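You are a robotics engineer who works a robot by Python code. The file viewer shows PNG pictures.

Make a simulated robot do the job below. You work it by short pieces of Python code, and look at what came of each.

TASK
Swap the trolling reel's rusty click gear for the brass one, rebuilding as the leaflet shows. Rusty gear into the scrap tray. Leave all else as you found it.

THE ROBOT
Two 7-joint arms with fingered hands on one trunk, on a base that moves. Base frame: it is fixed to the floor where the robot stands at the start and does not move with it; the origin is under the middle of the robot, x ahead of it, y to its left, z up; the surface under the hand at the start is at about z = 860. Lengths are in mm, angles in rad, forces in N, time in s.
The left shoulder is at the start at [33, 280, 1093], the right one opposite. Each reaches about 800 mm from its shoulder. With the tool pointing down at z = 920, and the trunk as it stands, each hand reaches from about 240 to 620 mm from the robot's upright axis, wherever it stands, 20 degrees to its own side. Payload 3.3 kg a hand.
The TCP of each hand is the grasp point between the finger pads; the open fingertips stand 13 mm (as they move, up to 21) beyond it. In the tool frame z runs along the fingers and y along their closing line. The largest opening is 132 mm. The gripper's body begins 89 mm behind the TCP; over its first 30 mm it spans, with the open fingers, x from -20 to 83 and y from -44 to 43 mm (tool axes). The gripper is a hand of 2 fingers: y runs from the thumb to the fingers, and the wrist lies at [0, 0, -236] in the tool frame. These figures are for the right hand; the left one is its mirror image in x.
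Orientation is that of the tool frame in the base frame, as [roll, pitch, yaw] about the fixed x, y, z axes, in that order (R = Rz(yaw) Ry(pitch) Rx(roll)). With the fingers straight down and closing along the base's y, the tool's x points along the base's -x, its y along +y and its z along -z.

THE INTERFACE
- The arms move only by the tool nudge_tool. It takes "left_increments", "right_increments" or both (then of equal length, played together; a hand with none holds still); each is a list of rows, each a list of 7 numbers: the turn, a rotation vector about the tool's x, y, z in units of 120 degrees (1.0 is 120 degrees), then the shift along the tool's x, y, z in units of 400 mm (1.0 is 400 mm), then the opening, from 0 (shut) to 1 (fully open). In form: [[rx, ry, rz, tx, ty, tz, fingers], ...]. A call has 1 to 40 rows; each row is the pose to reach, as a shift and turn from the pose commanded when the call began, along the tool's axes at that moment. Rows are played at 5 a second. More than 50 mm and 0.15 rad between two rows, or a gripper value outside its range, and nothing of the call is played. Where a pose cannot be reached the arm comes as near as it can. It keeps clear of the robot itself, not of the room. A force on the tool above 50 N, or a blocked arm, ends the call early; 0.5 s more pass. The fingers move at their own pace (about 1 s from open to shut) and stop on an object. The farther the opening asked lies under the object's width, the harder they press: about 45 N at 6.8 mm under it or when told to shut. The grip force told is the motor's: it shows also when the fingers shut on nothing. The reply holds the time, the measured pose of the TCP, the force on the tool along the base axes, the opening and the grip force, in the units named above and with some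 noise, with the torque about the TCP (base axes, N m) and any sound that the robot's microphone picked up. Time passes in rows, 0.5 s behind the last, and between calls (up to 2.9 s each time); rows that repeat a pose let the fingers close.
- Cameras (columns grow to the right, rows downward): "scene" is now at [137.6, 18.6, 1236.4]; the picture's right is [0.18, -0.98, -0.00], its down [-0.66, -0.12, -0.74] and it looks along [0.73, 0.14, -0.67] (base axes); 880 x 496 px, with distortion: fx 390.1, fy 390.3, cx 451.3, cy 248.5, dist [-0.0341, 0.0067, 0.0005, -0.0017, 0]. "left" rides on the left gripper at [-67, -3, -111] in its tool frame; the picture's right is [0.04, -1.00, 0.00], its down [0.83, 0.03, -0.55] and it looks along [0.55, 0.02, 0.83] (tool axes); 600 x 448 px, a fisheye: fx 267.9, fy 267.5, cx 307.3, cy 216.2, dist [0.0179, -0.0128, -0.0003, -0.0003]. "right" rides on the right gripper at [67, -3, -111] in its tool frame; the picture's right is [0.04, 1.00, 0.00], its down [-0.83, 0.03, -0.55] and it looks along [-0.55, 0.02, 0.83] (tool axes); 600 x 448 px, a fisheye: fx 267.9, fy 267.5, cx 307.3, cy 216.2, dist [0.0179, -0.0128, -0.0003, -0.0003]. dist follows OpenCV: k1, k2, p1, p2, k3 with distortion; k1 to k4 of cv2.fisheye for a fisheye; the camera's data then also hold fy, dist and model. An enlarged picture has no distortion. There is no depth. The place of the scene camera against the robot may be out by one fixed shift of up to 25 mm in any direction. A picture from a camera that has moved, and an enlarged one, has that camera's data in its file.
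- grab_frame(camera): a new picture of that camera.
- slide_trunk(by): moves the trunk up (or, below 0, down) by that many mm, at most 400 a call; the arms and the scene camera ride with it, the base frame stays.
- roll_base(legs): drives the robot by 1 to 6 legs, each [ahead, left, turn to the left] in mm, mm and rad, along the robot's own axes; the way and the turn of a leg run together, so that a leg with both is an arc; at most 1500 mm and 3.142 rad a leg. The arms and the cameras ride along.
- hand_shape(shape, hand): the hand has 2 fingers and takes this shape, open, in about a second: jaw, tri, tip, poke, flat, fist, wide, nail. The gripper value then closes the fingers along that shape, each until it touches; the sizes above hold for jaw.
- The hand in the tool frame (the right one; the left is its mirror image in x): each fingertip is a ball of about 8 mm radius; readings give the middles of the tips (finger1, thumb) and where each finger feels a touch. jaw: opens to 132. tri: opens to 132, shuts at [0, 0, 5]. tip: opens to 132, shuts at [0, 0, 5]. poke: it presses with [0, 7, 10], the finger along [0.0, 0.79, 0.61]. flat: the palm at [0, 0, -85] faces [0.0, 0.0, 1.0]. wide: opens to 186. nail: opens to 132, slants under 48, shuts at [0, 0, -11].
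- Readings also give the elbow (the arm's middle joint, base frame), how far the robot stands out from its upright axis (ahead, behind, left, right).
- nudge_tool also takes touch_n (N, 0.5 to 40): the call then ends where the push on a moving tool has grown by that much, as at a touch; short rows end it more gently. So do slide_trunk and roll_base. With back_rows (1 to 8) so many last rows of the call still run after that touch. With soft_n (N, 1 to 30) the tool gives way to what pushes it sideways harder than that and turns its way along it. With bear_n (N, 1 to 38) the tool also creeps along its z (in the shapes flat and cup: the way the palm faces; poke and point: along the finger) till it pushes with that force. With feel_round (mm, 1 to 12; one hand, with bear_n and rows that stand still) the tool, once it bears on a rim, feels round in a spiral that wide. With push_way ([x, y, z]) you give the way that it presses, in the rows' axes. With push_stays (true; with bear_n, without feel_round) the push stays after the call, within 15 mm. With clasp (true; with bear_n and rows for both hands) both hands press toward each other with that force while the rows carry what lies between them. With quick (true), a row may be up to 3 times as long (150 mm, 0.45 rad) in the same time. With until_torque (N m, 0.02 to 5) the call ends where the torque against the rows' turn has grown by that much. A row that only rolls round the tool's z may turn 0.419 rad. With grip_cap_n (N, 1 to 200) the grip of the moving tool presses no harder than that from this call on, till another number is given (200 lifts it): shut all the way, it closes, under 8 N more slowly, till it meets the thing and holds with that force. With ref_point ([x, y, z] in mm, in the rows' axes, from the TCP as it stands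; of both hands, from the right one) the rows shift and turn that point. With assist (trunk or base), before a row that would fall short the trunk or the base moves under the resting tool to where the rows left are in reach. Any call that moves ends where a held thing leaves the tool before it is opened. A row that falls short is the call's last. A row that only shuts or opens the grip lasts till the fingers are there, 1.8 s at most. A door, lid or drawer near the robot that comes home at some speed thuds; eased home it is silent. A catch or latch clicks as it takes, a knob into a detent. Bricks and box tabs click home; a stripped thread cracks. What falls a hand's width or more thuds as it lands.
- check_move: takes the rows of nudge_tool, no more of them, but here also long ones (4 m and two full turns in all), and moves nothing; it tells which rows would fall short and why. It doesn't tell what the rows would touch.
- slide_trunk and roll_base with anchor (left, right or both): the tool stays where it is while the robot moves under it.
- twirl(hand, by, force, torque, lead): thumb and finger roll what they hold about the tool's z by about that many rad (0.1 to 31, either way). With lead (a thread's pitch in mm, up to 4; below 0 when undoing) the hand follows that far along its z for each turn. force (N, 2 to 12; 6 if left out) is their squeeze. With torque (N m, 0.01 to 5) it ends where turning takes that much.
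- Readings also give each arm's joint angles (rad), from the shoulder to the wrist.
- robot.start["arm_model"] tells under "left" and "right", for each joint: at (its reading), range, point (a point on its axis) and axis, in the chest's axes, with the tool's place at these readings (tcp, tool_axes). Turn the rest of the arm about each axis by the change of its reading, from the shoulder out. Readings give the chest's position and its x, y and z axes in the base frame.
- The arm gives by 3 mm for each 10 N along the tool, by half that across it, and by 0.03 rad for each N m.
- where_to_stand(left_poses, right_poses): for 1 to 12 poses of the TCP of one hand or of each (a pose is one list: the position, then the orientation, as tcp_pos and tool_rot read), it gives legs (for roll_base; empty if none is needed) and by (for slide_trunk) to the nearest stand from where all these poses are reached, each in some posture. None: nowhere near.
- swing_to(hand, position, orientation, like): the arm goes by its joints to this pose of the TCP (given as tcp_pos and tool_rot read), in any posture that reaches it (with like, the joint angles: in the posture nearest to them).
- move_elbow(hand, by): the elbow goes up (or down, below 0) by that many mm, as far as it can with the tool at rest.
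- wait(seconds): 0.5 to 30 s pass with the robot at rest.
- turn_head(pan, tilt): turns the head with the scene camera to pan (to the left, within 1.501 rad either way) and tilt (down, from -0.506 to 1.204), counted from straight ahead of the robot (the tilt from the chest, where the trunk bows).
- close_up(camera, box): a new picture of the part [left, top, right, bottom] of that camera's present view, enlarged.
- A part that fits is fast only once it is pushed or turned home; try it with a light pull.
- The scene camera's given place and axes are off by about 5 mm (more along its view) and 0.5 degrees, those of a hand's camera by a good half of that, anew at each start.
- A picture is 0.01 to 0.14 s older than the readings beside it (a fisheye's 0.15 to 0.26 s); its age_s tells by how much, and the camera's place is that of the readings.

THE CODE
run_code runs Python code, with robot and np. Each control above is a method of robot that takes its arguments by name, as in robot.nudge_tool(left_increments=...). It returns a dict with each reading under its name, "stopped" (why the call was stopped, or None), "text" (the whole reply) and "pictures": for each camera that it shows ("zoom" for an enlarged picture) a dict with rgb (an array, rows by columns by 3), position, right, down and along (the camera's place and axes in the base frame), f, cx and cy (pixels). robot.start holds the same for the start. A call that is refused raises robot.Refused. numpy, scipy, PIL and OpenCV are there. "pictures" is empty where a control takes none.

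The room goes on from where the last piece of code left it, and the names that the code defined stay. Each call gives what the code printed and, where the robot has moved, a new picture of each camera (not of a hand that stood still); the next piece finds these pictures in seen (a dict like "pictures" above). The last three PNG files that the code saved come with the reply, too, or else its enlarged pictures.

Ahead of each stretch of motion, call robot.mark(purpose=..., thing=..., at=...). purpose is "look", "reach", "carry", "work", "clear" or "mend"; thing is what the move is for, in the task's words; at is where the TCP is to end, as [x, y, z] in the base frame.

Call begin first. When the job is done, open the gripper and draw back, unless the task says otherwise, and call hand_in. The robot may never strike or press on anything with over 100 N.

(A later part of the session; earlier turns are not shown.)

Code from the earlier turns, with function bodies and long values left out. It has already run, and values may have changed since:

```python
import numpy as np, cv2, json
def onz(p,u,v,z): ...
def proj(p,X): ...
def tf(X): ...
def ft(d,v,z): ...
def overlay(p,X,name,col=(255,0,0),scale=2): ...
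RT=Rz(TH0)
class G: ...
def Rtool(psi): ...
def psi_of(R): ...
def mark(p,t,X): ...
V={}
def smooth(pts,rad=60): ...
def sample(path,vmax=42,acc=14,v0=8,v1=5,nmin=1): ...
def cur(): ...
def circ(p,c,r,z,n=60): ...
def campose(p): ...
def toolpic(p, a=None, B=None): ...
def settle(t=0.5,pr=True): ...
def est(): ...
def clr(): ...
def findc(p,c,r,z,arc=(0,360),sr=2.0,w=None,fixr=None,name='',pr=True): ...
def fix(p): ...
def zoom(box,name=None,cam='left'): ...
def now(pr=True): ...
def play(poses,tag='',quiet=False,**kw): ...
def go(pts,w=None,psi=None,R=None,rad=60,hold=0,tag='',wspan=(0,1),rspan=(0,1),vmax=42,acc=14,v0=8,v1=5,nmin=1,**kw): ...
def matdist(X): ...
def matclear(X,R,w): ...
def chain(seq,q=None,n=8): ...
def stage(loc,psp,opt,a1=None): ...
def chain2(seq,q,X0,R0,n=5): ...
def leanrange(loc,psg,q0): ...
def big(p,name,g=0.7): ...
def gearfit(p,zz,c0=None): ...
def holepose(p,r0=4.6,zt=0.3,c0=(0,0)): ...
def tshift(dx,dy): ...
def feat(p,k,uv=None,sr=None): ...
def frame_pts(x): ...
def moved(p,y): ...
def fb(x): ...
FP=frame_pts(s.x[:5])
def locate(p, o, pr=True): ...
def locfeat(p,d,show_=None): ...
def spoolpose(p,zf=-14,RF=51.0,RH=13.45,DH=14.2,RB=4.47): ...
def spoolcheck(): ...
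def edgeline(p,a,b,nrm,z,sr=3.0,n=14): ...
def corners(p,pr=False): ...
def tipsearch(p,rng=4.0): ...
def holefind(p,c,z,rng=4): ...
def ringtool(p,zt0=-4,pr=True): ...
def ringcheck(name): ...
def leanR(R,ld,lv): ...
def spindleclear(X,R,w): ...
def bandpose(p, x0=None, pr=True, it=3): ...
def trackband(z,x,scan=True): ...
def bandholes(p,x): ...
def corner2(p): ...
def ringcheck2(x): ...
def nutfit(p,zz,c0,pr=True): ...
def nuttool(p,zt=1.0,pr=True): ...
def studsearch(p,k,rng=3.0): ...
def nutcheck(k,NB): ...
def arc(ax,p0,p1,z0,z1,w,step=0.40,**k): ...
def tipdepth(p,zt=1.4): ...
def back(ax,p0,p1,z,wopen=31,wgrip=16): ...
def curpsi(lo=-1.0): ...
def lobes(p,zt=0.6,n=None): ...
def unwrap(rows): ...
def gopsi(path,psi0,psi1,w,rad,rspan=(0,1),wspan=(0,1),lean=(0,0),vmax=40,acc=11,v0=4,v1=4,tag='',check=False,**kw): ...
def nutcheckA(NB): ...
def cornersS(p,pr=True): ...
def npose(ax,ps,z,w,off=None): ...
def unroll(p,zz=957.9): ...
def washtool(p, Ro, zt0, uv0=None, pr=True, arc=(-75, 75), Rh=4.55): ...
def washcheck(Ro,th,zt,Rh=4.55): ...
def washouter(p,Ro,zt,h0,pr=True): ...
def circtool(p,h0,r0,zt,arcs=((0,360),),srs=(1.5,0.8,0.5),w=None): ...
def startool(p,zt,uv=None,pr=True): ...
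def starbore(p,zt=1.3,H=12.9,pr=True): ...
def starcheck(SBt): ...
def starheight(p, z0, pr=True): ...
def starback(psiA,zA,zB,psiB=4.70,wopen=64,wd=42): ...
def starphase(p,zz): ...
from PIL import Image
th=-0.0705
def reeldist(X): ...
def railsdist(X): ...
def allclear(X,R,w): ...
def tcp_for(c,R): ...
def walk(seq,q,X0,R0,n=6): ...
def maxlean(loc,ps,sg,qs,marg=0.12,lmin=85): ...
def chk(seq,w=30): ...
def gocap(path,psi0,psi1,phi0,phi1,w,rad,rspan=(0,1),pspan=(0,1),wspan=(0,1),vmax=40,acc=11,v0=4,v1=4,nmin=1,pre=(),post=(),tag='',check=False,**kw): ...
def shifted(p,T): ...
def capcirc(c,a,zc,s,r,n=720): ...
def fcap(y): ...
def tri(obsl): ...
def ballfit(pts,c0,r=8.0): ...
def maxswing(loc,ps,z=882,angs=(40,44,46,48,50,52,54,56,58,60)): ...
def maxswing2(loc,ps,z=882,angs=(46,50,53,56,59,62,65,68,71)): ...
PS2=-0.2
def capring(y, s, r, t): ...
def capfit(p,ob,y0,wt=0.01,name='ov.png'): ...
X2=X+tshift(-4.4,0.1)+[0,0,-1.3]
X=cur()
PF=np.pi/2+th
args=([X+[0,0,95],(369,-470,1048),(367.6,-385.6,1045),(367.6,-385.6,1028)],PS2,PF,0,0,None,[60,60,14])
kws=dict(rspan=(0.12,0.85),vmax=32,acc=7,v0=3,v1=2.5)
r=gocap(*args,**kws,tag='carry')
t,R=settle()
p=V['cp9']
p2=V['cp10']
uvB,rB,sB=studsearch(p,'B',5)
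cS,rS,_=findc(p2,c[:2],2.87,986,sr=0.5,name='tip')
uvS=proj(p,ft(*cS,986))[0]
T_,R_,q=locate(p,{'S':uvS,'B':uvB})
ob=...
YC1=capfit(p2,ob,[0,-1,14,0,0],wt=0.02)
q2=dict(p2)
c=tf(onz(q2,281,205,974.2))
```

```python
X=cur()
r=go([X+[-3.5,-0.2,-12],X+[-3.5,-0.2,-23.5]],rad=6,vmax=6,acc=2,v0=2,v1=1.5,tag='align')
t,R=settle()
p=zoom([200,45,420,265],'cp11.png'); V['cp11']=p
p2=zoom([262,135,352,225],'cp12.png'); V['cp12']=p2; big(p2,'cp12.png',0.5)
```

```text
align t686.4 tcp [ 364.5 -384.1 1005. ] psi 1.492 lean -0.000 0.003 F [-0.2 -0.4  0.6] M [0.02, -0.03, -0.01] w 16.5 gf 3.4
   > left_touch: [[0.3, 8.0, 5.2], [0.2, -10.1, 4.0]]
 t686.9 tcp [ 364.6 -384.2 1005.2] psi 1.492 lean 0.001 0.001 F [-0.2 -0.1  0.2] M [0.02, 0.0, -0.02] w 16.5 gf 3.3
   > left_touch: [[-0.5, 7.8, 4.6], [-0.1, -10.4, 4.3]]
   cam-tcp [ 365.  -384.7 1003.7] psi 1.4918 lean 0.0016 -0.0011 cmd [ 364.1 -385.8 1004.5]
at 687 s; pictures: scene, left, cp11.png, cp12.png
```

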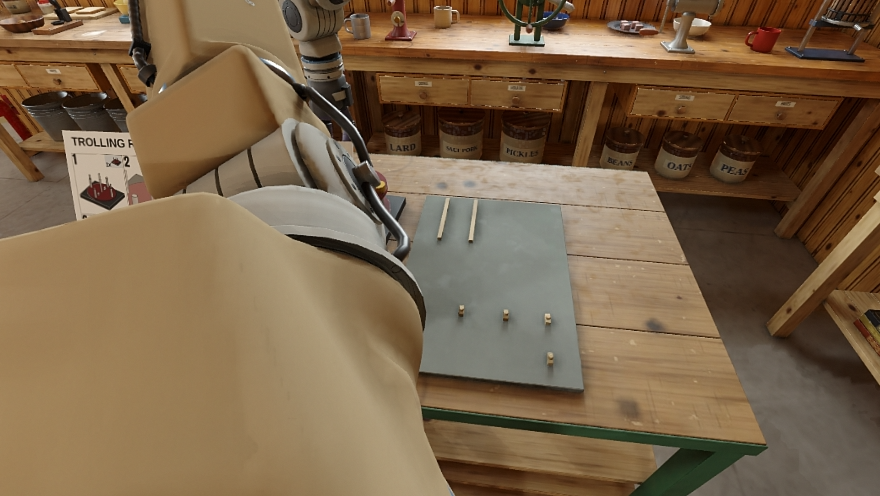

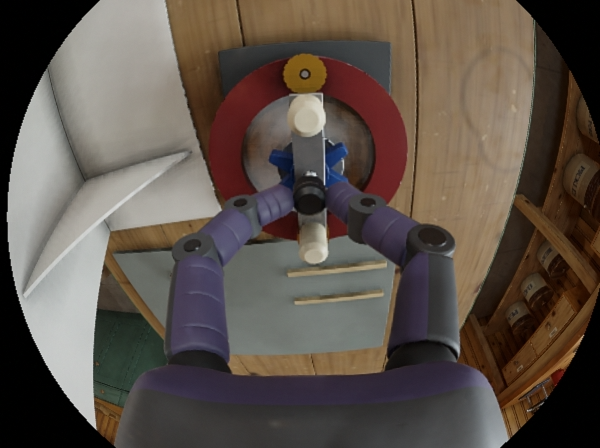

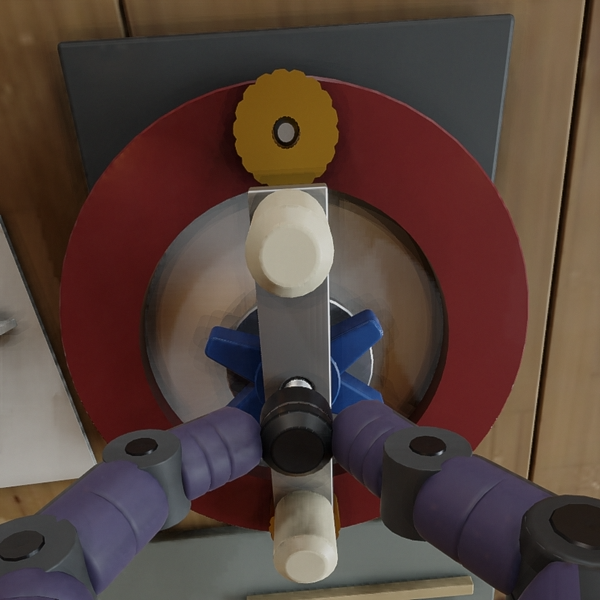

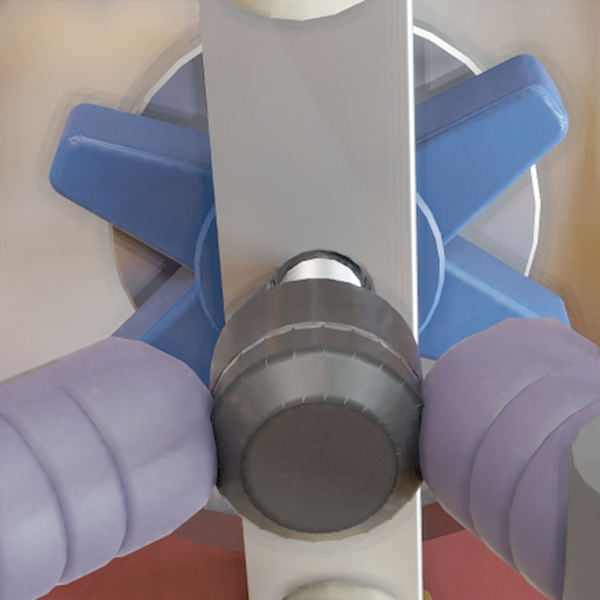

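```python
q9=q
for z in (999,1000.5):
    k1,r1,_=findc(q9,tf(onz(q9,273,238,z))[:2],5.8,z,sr=0.8,name='knobB'); k2,r2,_=findc(q9,tf(onz(q9,291,514,z))[:2],5.8,z,sr=0.8,name='knobA'); print(z,np.linalg.norm(k1-k2),(k1+k2)/2)
    if z==999: pass
p=V['cp11']; p2=V['cp12']
uvB,rB,sB=studsearch(p,'B',5); print('B',uvB,rB,sB)
c=tf(onz(p2,322,299,974.2)); cF,rF,_=findc(p2,c[:2],3.84,974.2,arc=(35,135),sr=0.6,w=(-1,-1,-1),fixr=3.84,name='foot')
FP['F']=np.array([366.5,-385.37,974.2])
T_,R_,q=locate(p,{'F':proj(p,ft(*cF,974.2))[0],'B':uvB})
for z in (999,1000.5):
    k1,r1,_=findc(q,tf(onz(q,289,257,z))[:2],5.8,z,sr=0.8,name='knobB'); k2,r2,_=findc(q,tf(onz(q,305,567,z))[:2],5.8,z,sr=0.8,name='knobA'); print(z,np.linalg.norm(k1-k2),(k1+k2)/2)
for dz in (0,1.3):
    Cb=YC1[:3]+np.array([dz*66/124.5,0,dz]); Hw=T_+RT.T@R_@Cb; print('cap bottom',Hw.round(2).tolist(),'offset',(FP['S']-Hw).round(2).tolist())
q2=dict(p2); q2['position']=q['position']
pp=dict(q2); pp['rgb']=np.clip((p2['rgb']/255.)**0.6*270,0,255).astype(np.uint8)
overlay(pp,np.vstack([circ(q2,FP['S'][:2],3.84,974.2,40),circ(q2,FP['S'][:2],2.87,986,40),circ(q2,FP['S'][:2],8.76,Hw[2],80)]),'ov.png',(0,255,0),2)
```

```text
circle knobB z 999 c [369.19, -345.03] r 5.68 res 0.13 n 66
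   circle knobA z 999 c [363.71, -425.18] r 5.85 res 0.09 n 68
999 80.33424772853378 [ 366.5 -385.1]
   circle knobB z 1000.5 c [369.27, -344.73] r 5.62 res 0.13 n 66
   circle knobA z 1000.5 c [363.85, -424.03] r 5.78 res 0.08 n 68
1000.5 79.48010037315129 [ 366.6 -384.4]
B [285.7 132.2] 1.9604658088823286 77.2812028465977
   circle foot z 974.2 c [366.51, -384.21] r 3.84 res 0.02 n 72
   located tcp [364.93, -385.89, 1003.63] shift [-0.028, -1.13, -0.053, -0.0, 0.0, 0.0] res [ 0.1 -0.  -0.1  0.1]
   circle knobB z 999 c [369.03, -344.96] r 5.51 res 0.10 n 68
   circle knobA z 999 c [364.21, -425.01] r 5.85 res 0.19 n 71
999 80.19245272903935 [ 366.6 -385. ]
   circle knobB z 1000.5 c [369.08, -344.61] r 5.44 res 0.10 n 68
   circle knobA z 1000.5 c [364.39, -423.65] r 5.82 res 0.15 n 69
1000.5 79.1781032487897 [ 366.7 -384.1]
cap bottom [366.28, -384.69, 990.06] offset [0.22, -0.71, -4.06]
cap bottom [366.23, -385.38, 988.76] offset [0.27, -0.02, -2.76]
at 687 s; pictures: ov.png
```

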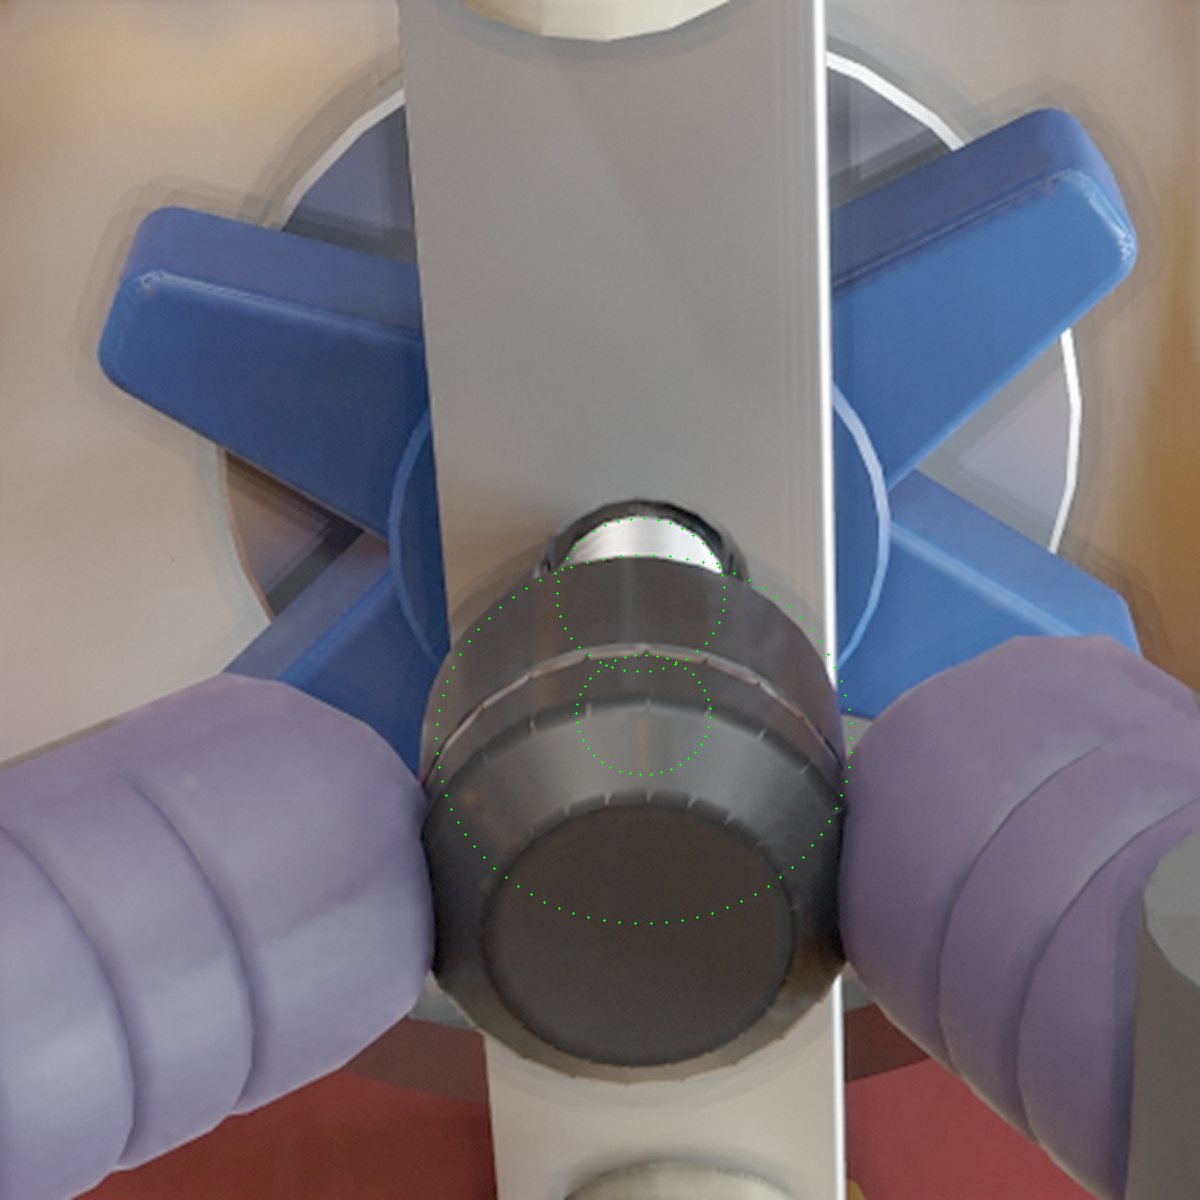

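```python
X=cur(); Zs=X[2]
r=go([X+[0.4,-0.2,-1.5],X+[0.4,-0.2,-16.5]],rad=1,vmax=1.5,acc=0.6,v0=1,v1=0.7,tag='down',touch_n=2.0)
t,R=now()
p=zoom([200,45,420,265],'cp13.png'); V['cp13']=p
p2=zoom([262,135,352,225],'cp14.png'); V['cp14']=p2; big(p2,'cp14.png',0.5); print(r.get('heard'))
```

```text
down t689.8 tcp [ 366.3 -385.   992.5] psi 1.492 lean 0.001 0.003 F [1.2 0.2 1.6] M [-0.01, 0.02, 0.03] w 16.9 gf 2.6
   > left_touch: [[0.9, 8.2, 5.9], [-0.2, -9.1, 4.2]]
   > stopped in row 12 (left hand): the force on the tool changed by as much as was asked; the commanded pose now lies on the row's line, as far along as the tool got
   cam-tcp [ 366.  -384.   990.8] psi 1.4914 lean 0.0019 -0.0002 cmd [ 366.3 -385.   992.5]
None
at 690 s; pictures: scene, left, cp13.png, cp14.png
```

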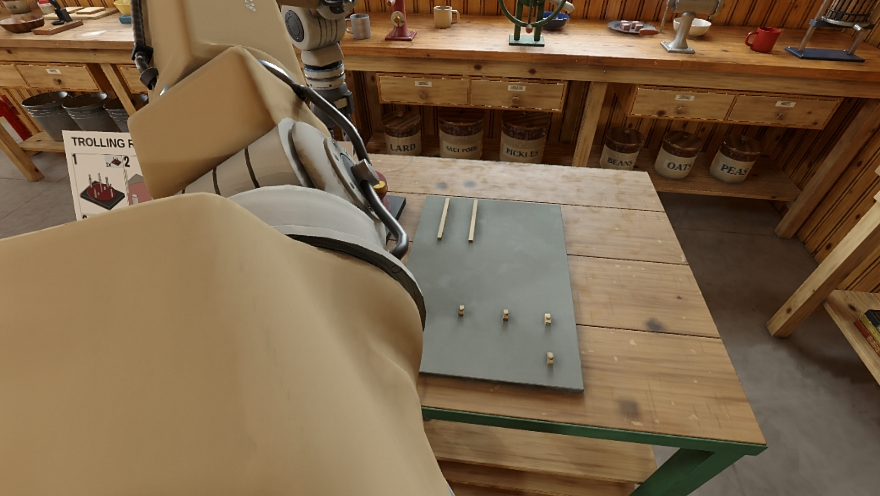

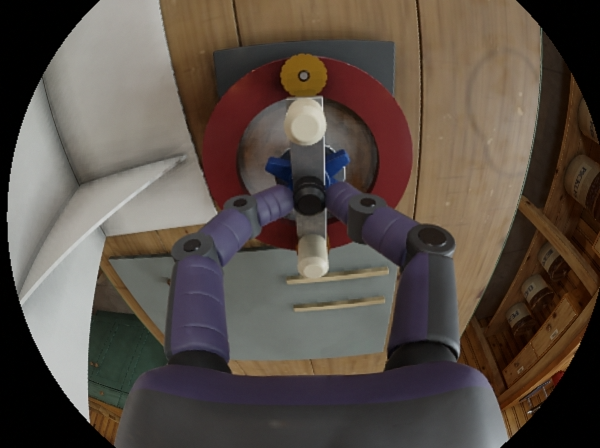

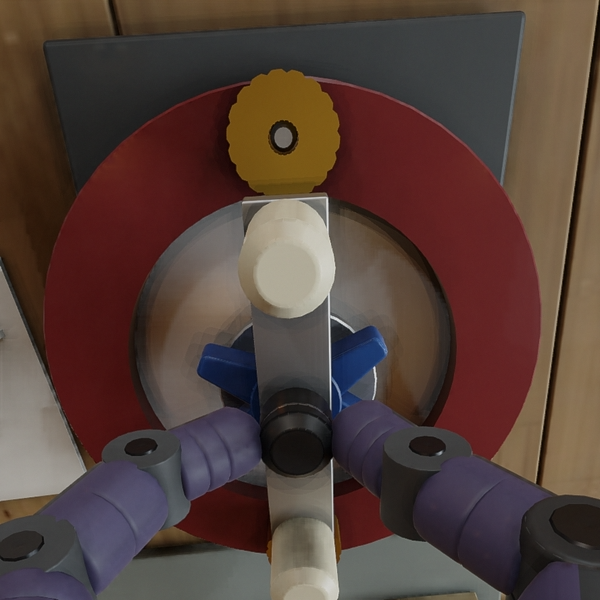

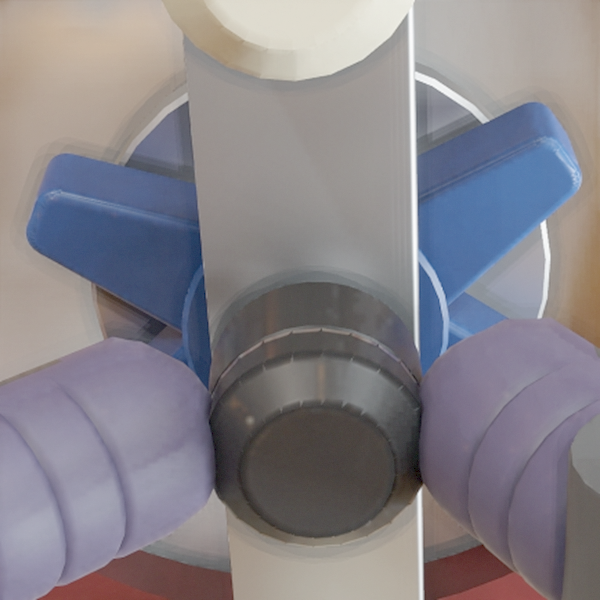

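```python
mark('work','cap, push it on till it clicks',cur()+[0,0,-3])
X=cur(); R=G.cmd[1]
poses=[(ft(*X),R,0.0)]*2+[(ft(*(X+[0.1,0,-k])),R,0.0) for k in np.arange(0.8,8.1,0.8)]
r=play(poses,'push',grip_cap_n=15,touch_n=20)
print(r['text'].split('right_tcp')[0]); print([l for l in r['text'].split('\n') if 'heard' in l or 'sound' in l])
t,R=now()
p=zoom([200,45,420,265],'cp15.png'); V['cp15']=p
p2=zoom([262,135,352,225],'cp16.png'); V['cp16']=p2; big(p2,'cp16.png',0.5)
```

```text
push t692.5 tcp [ 365.5 -384.8  986.8] psi 1.492 lean 0.003 0.001 F [-0.   0.2  7.4] M [0.04, -0.03, 0.0] w 16.6 gf 14.7
   > left_touch: [[-0.1, 8.6, 2.7], [-0.6, -9.4, 2.9]]
   > heard: snap
clock: 692.5
left_tcp_pos: [739.9, -84.3, 986.8]
left_tool_rot: [-3.139, 0.001, -1.901]
left_wrist_force: [0.0, 0.2, 7.4]
left_moment: [0.03, -0.04, 0.0]
left_gripper_width: 16.6
left_finger_force: 14.7
left_shape: jaw
left_fingertips: [[-0.5, 13.6, 4.0], [0.6, -15.1, 4.0]]
left_touch: [[-0.1, 8.6, 2.7], [-0.6, -9.4, 2.9]]
left_joint angles: [0.469, 2.058, -1.131, 1.211, -1.117, 0.62, -1.107]
left_elbow: [529.9, -33.1, 1335.6]

['heard: snap']
   cam-tcp [ 366.7 -384.3  986.8] psi 1.4904 lean 0.0057 -0.0013 cmd [ 366.4 -385.   984.5]
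at 692 s; pictures: scene, left, cp15.png, cp16.png
```

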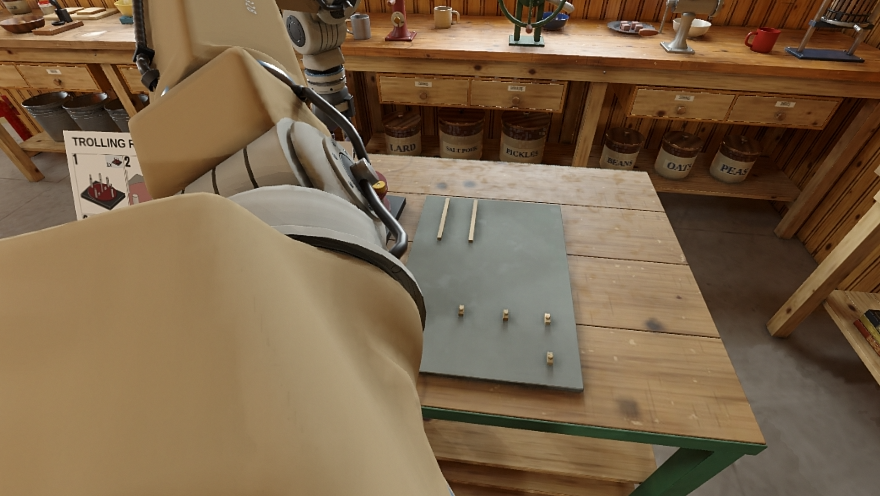

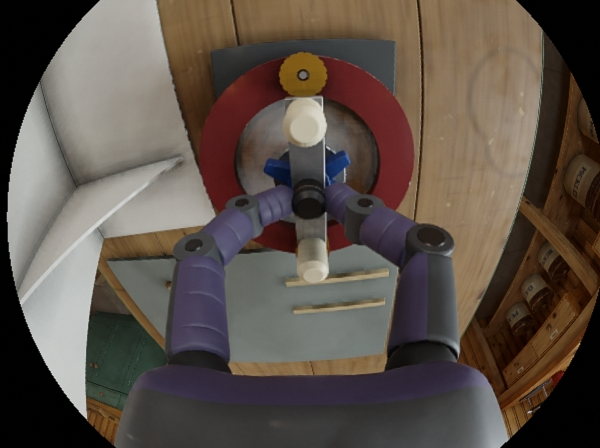

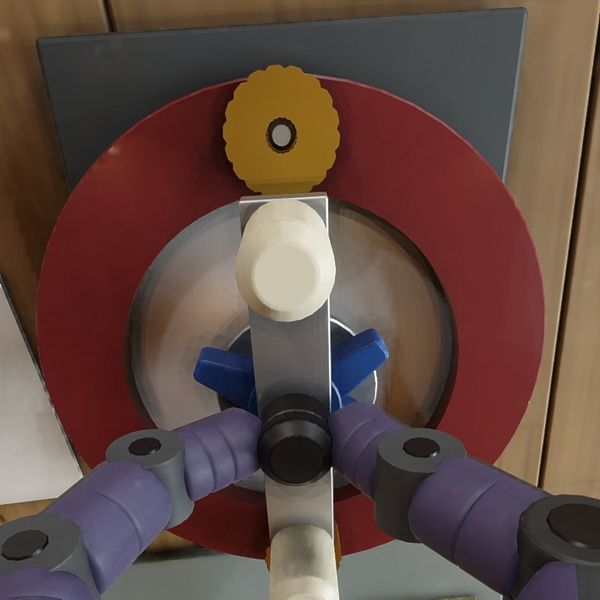

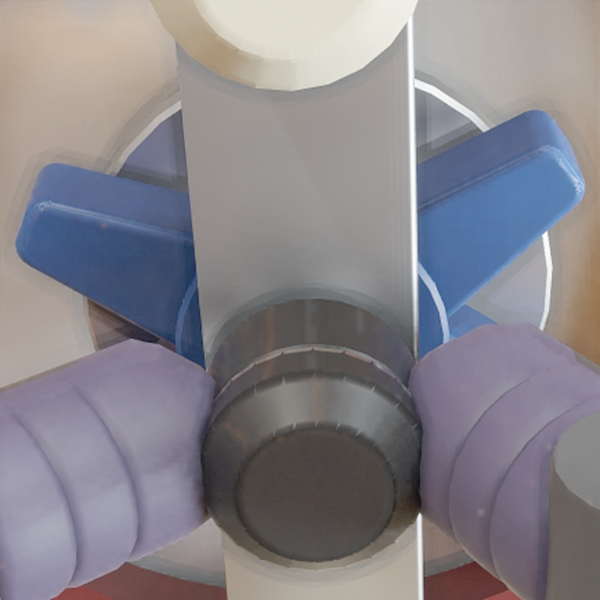

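```python
p=V['cp15']; p2=V['cp16']
uvB,rB,sB=studsearch(p,'B',5); print('B',uvB,rB,sB)
ob={'top':[(234,494),(396,489),(315,423),(317,560)],'ch':[(313,372),(318,568),(231,404),(394,398)],'gr':[(312,346)],'op':[(311,298),(238,324),(385,320)]}
YC2=capfit(p2,ob,[0,-1,12,0,0],wt=0.02)
t_,R_=campose(p2); print('cap bottom z (size-based / mat-based)',(tf(t_)+RT.T@R_@YC2[:3])[2],(tf(t_)+RT.T@R_@YC2[:3])[2]-1.3)
X=cur(); R=G.cmd[1]
r=play([(ft(*(X+[0,0,k])),R,0.0) for k in (1.0,2.0,2.7,3.2,3.2,3.2)],'pull')
print(r.get('left_mean force'),[l for l in r['text'].split('\n') if 'heard' in l])
```

```text
B [281.  134.9] 1.9501893131375194 93.6712987911322
   cap [-1.119, -0.824, 10.12, -0.004, -0.007] res 1.0
cap bottom z (size-based / mat-based) 976.7242707299854 975.4242707299854
pull t694.1 tcp [ 366.3 -384.7  987.5] psi 1.492 lean 0.001 0.001 F [ 0.5 -0.1  1.3] M [0.01, 0.01, 0.01] w 15.5 gf 8.2
   > left_touch: [[0.8, 8.0, 3.5], [-0.1, -10.0, 2.6]]
[0.47, -0.24, 1.34] []
at 694 s; pictures: scene, ov.png
```

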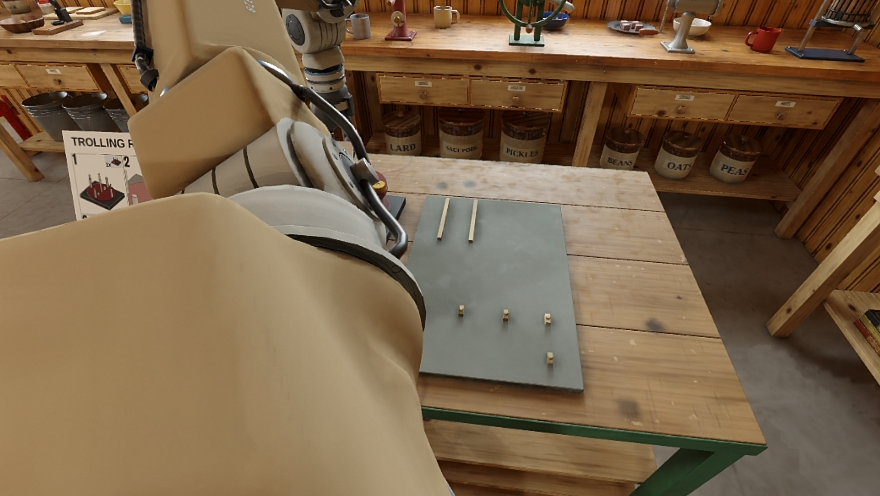

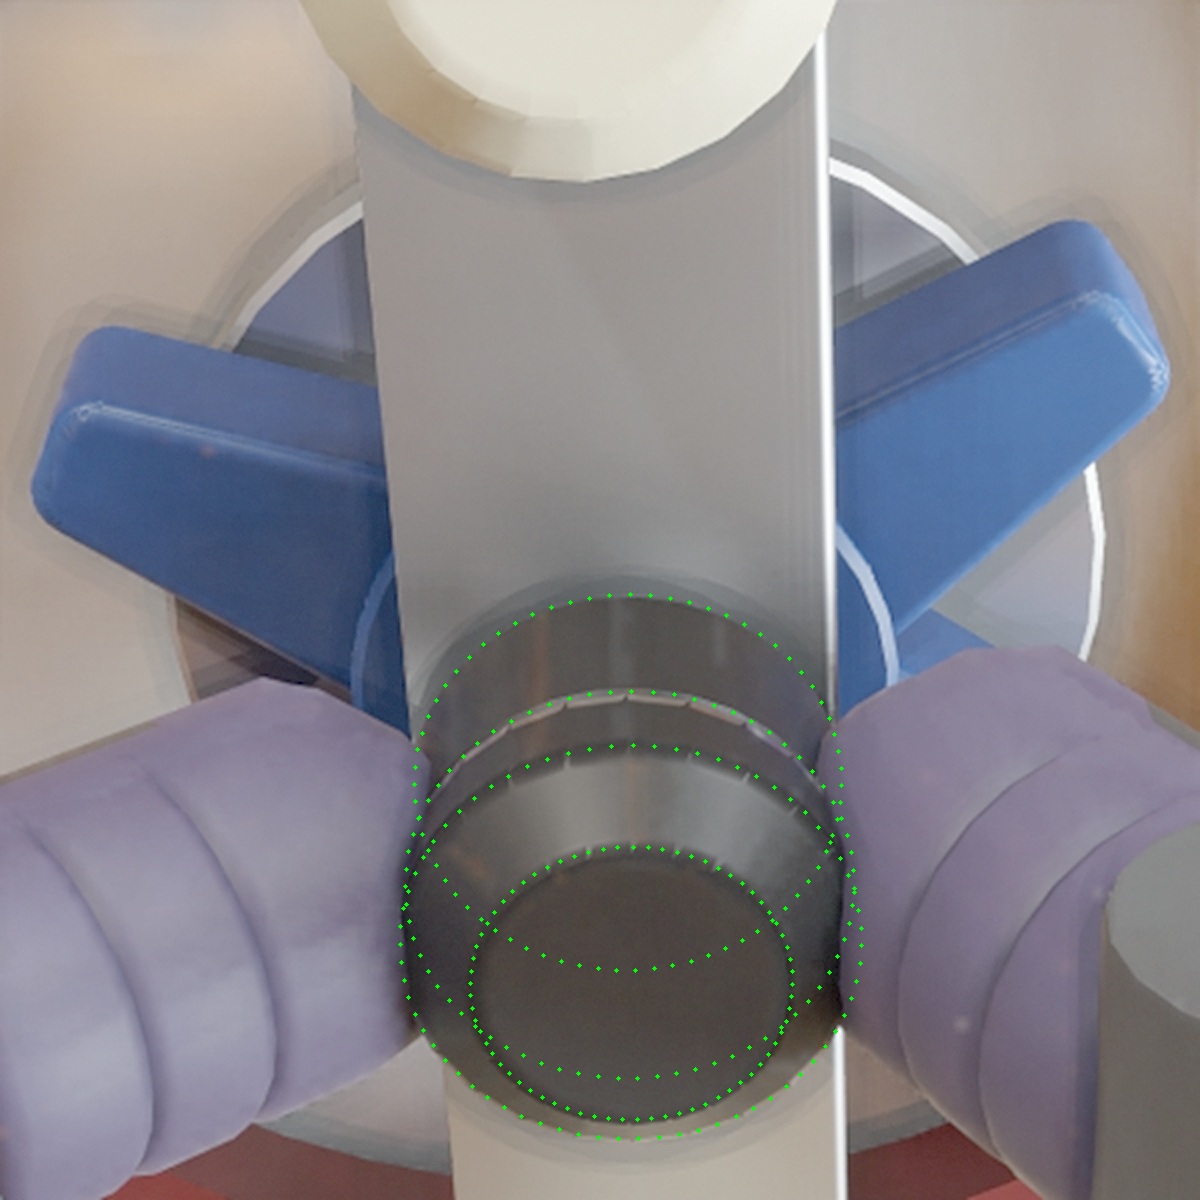

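```python
X=cur(); R=G.cmd[1]
r=play([(ft(*(X+[0,0,k])),R,0.0) for k in (0.6,1.2,1.7,1.7,1.7)],'pull',touch_n=4.5)
print(r.get('left_mean force'),[l for l in r['text'].split('\n') if 'heard' in l])
p2=zoom([262,135,352,225],'cp17.png'); V['cp17']=p2; big(p2,'cp17.png',0.5)
```

```text
pull t695.2 tcp [ 366.6 -384.9  987.7] psi 1.492 lean -0.000 0.003 F [-0.4  0.   0.5] M [-0.0, -0.02, -0.04] w 15.7 gf 6.7
   > left_touch: [[0.4, 8.3, 3.4], [0.2, -10.6, 3.3]]
[-0.38, 0.13, 0.46] []
at 695 s; pictures: scene, cp17.png
```

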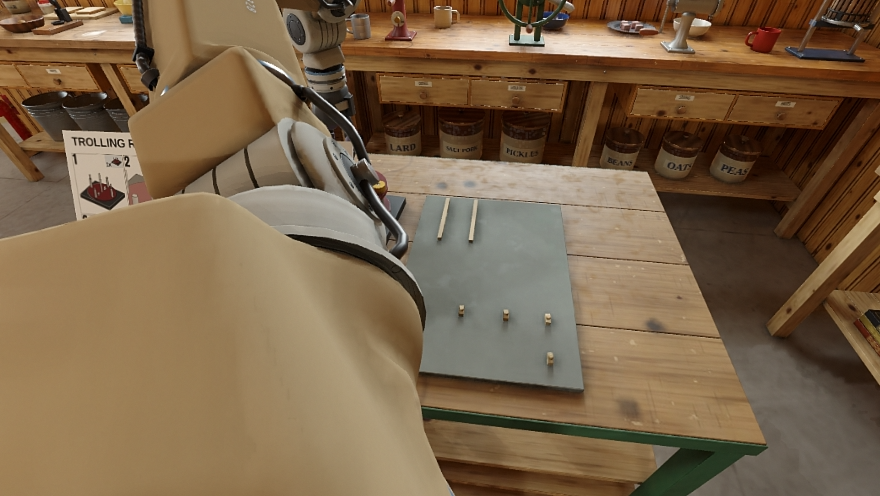

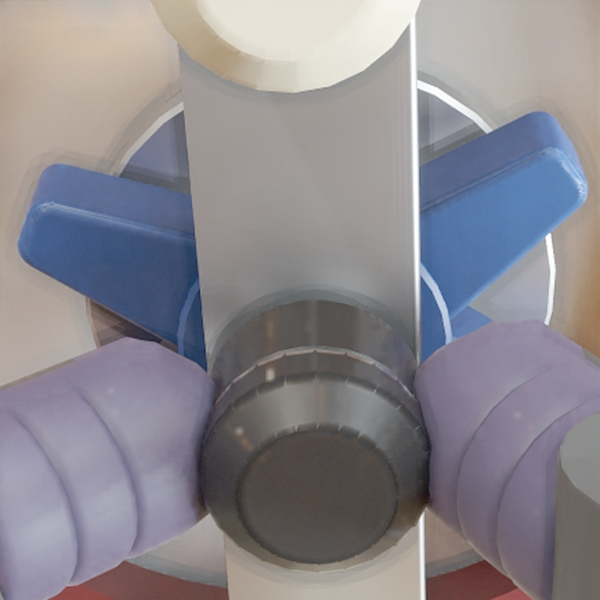

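```python
X=cur(); R=G.cmd[1]
r=play([(ft(*(X+[0,0,k])),R,0.0) for k in np.arange(0.5,3.6,0.5)],'pull',touch_n=2.5)
print(r.get('left_mean force'),[l for l in r['text'].split('\n') if 'heard' in l])
p2=zoom([262,135,352,225],'cp18.png'); V['cp18']=p2; big(p2,'cp18.png',0.5)
```

```text
pull t696.4 tcp [ 366.6 -385.1  987.9] psi 1.492 lean 0.001 0.001 F [ 0.1  0.7 -1.9] M [-0.01, -0.01, -0.03] w 15.7 gf 8.4
   > left_touch: [[-0.2, 8.1, 2.8], [-0.3, -8.7, 2.5]]
   > stopped in row 4 (left hand): the force on the tool changed by as much as was asked; the commanded pose now lies on the row's line, as far along as the tool got
None []
at 696 s; pictures: scene, cp18.png
```

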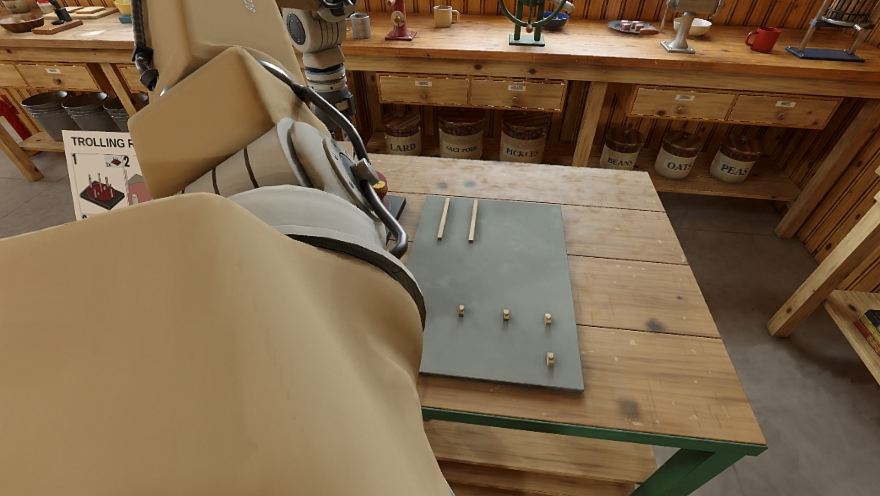

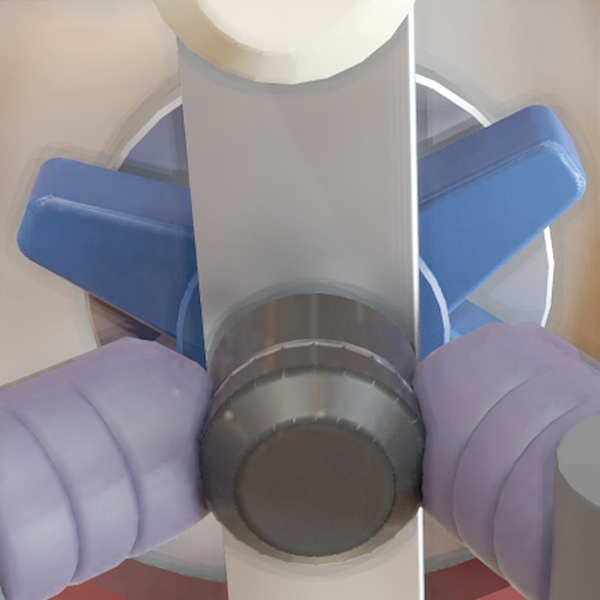

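```python
G.held=0; X=cur(); END=np.array([372,-440,1115.])
pre=[(G.cmd[0],G.cmd[1],26/132),(G.cmd[0],G.cmd[1],34/132)]
args=([X+[0,0,75],END],psi_of(G.cmd[1]),0.6,0,0,132,[35]); kws=dict(pre=pre,rspan=(0.35,1),wspan=(0.2,1),vmax=22,acc=4,v0=3,v1=3)
gocap(*args,**kws,check=True)
XX=sample(smooth([X]+args[0],35),22,4,3,3,11)
qq=walk([(X+[0,0,60],G.cmd[1]),(END,Rtool(0.6))],np.array(G.st['left_joint angles']),X,G.cmd[1])
```

```text
13 {'plate': (99.3, [367.0, -385.0, 993.0]), 'ring': (33.8, [367.0, -385.0, 993.0]), 'nut': (50.7, [367.0, -385.0, 993.0]), 'knob': (29.6, [367.0, -385.0, 993.0]), 'bar': (12.0, [367.0, -385.0, 993.0]), 'star': (11.3, [367.0, -385.0, 993.0]), 'sheet': (90.3, [368.0, -397.0, 1070.0]), 'foot': (140.8, [367.0, -385.0, 993.0]), 'rails': (196.5, [367.0, -385.0, 993.0]), 'mat_body': (206.3, [367.0, -385.0, 993.0]), 'mat_fing': (121.5, [367.0, -385.0, 993.0])}
every row is in reach
   [ 367. -385. 1048.] leaf 156 err 0.0 marg 0.27 q [0.29, 2.16, -0.99, 1.15, -1.2, 0.77, -1.16] elbow [ 148. -407. 1367.]
   [ 372. -440. 1115.] leaf 157 err 0.0 marg 0.20 q [-0.01, 2.37, -0.92, 1.21, -0.95, 1.05, -1.81] elbow [ 135. -463. 1419.]
at 696 s; pictures: scene
```

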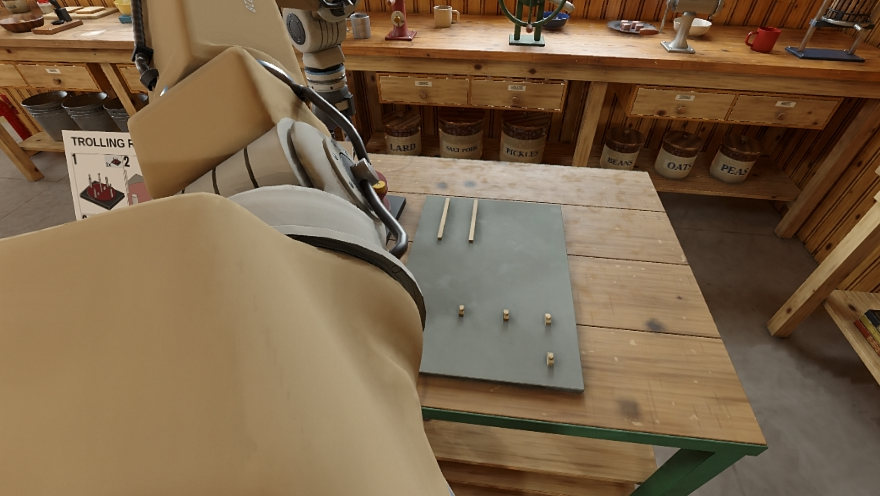

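```python
for k in ['z0','e','e1','capgrip','cap1','d1','d2']:
    pp=V[k]; t_,R__=campose(fix(pp)); print(k,pp['rgb'].shape,round(pp['f']),tf(t_),round(psi_of(R__),3),pp.get('fixed'))
big(V['e1'],'o1.png',0.55); big(V['capgrip'],'o2.png',0.55); big(V['e'],'o3.png',0.6)
```

```text
z0 (600, 600, 3) 788 [ -85.  -961.6 1283.2] -1.124 None
e (448, 600, 3) 268 [ 367.3 -384.5  985.6] 1.571 True
e1 (600, 600, 3) 990 [ 367.3 -384.5  985.6] 1.571 True
capgrip (600, 600, 3) 990 [ 368.  -384.   985.3] 1.571 True
cap1 (600, 600, 3) 1902 [ 367.4 -384.4  997.9] 1.573 True
d1 (600, 600, 3) 990 [ 365.7 -386.6  981.3] 1.574 True
d2 (600, 600, 3) 619 [ 365.7 -386.6  981.3] 1.574 True
at 696 s; pictures: o1.png, o2.png, o3.png
```

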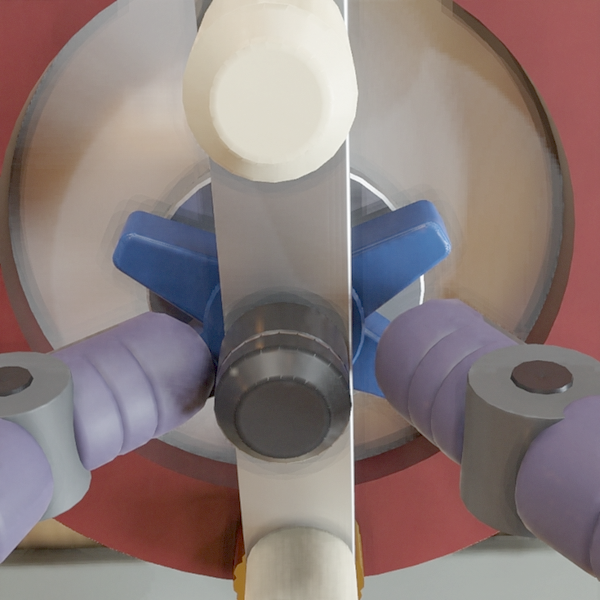

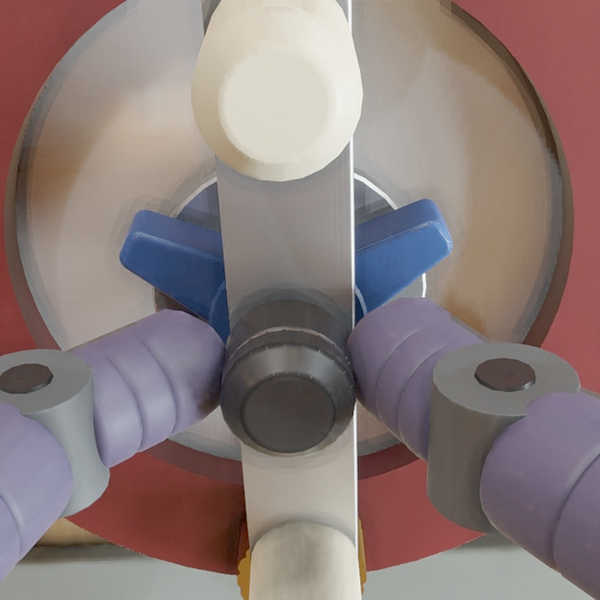

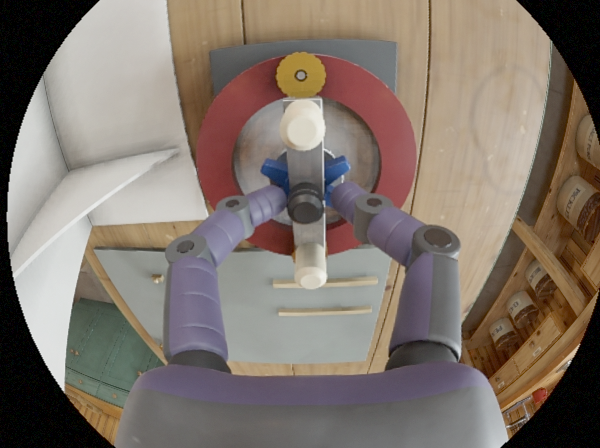

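```python
pn=zoom([232,105,387,260],'n1.png'); V['cp19']=pn; po=V['e1']
qo=toolpic(po) if False else po
def tocam(pp):
    t_,R__=campose(pp); return np.array([R__.T@pp['right'],R__.T@pp['down'],R__.T@pp['along']])
def Kof(pp): return np.array([[pp['f'],0,pp['cx']],[0,pp['f'],pp['cy']],[0,0,1.]])
Hm=Kof(pn)@tocam(pn)@tocam(po).T@np.linalg.inv(Kof(po))
old=cv2.warpPerspective(po['rgb'],Hm,(600,600))
g=lambda im:np.clip((im/255.)**0.55*270,0,255).astype(np.uint8)
Image.fromarray(np.hstack([g(old),g(pn['rgb'])])).resize((2000,1000),Image.LANCZOS).save('cmp.png'); print(pn['f'])
from scipy.ndimage import gaussian_gradient_magnitude as ggm
go_=ggm(g(old).mean(2),1.0); gn=ggm(g(pn['rgb']).mean(2),1.0)
def match(box):
    l,t,r2,b=box; Tm=gn[t:b,l:r2].astype(np.float32); S_=go_[max(0,t-30):b+30,l-30:r2+30].astype(np.float32)
    m=cv2.matchTemplate(S_,Tm,cv2.TM_CCOEFF_NORMED); i,j=np.unravel_index(m.argmax(),m.shape)
    dy=(m[i-1,j]-m[i+1,j])/(2*(m[i-1,j]-2*m[i,j]+m[i+1,j])) if 0<i<m.shape[0]-1 else 0
    return j-30,round(i+dy-(t-max(0,t-30)),1),round(float(m.max()),2)
globals()['match']=match
```

```text
951.1
at 696 s; pictures: n1.png, cmp.png
```

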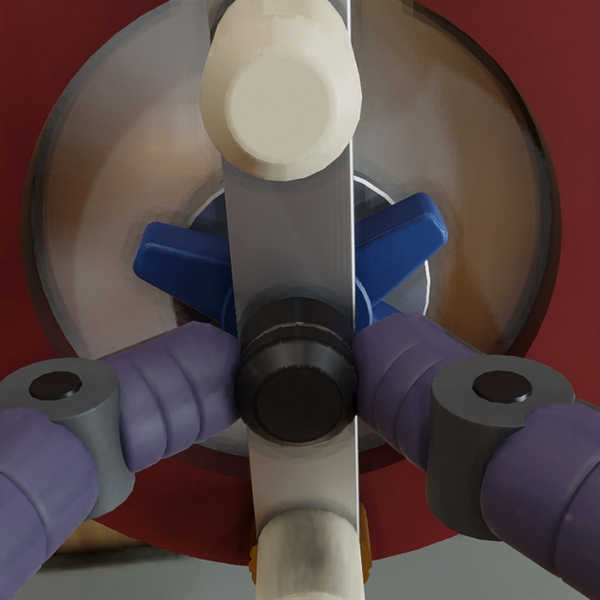

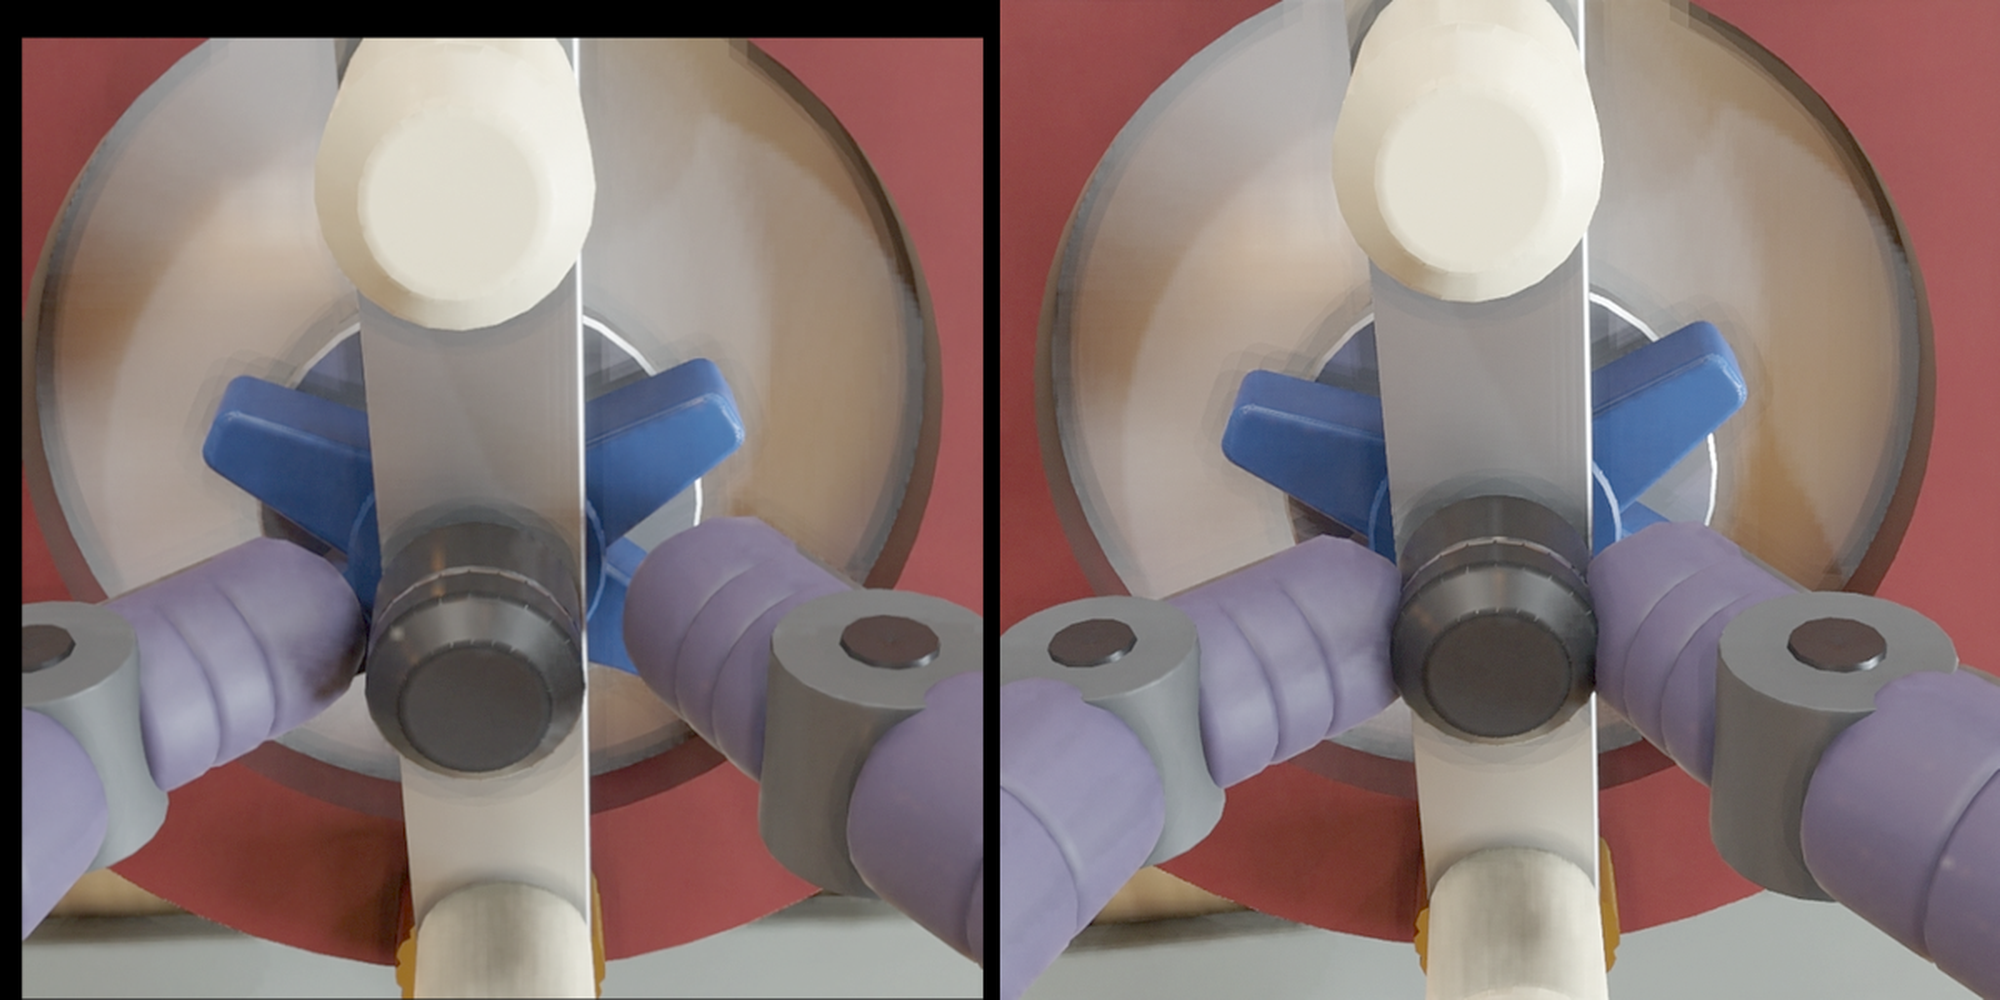

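```python
mark('clear','reel',END)
r=gocap(*args,**kws,tag='clear')
print([l for l in r['text'].split('\n') if 'heard' in l], r['stopped'])
t,R=settle(); clr()
p=zoom([150,40,390,280],'fin1.png'); V['fin1']=p
```

```text
clear t700.5 tcp [ 370.4 -439.9 1117. ] psi 0.593 lean -0.001 -0.002 F [ 0.6 -0.6 -0.2] M [0.01, 0.01, 0.05] w 132.0 gf 0.0
[] None
 t701.0 tcp [ 370.7 -440.1 1117. ] psi 0.593 lean -0.001 -0.002 F [ 0.  -0.3  0.6] M [-0.02, 0.04, -0.03] w 132.0 gf 0.0
   cam-tcp [ 372.3 -439.6 1114.9] psi 0.5941 lean -0.0021 -0.0033 cmd [ 372. -440. 1115.]
   leaflet clearance upper/fore/wrist/hand [271, 281, 281, 160] elbow [ 133. -462. 1419.] q [-0.003, 2.375, -0.946, 1.211, -0.932, 1.068, -1.817]
at 701 s; pictures: scene, left, fin1.png
```

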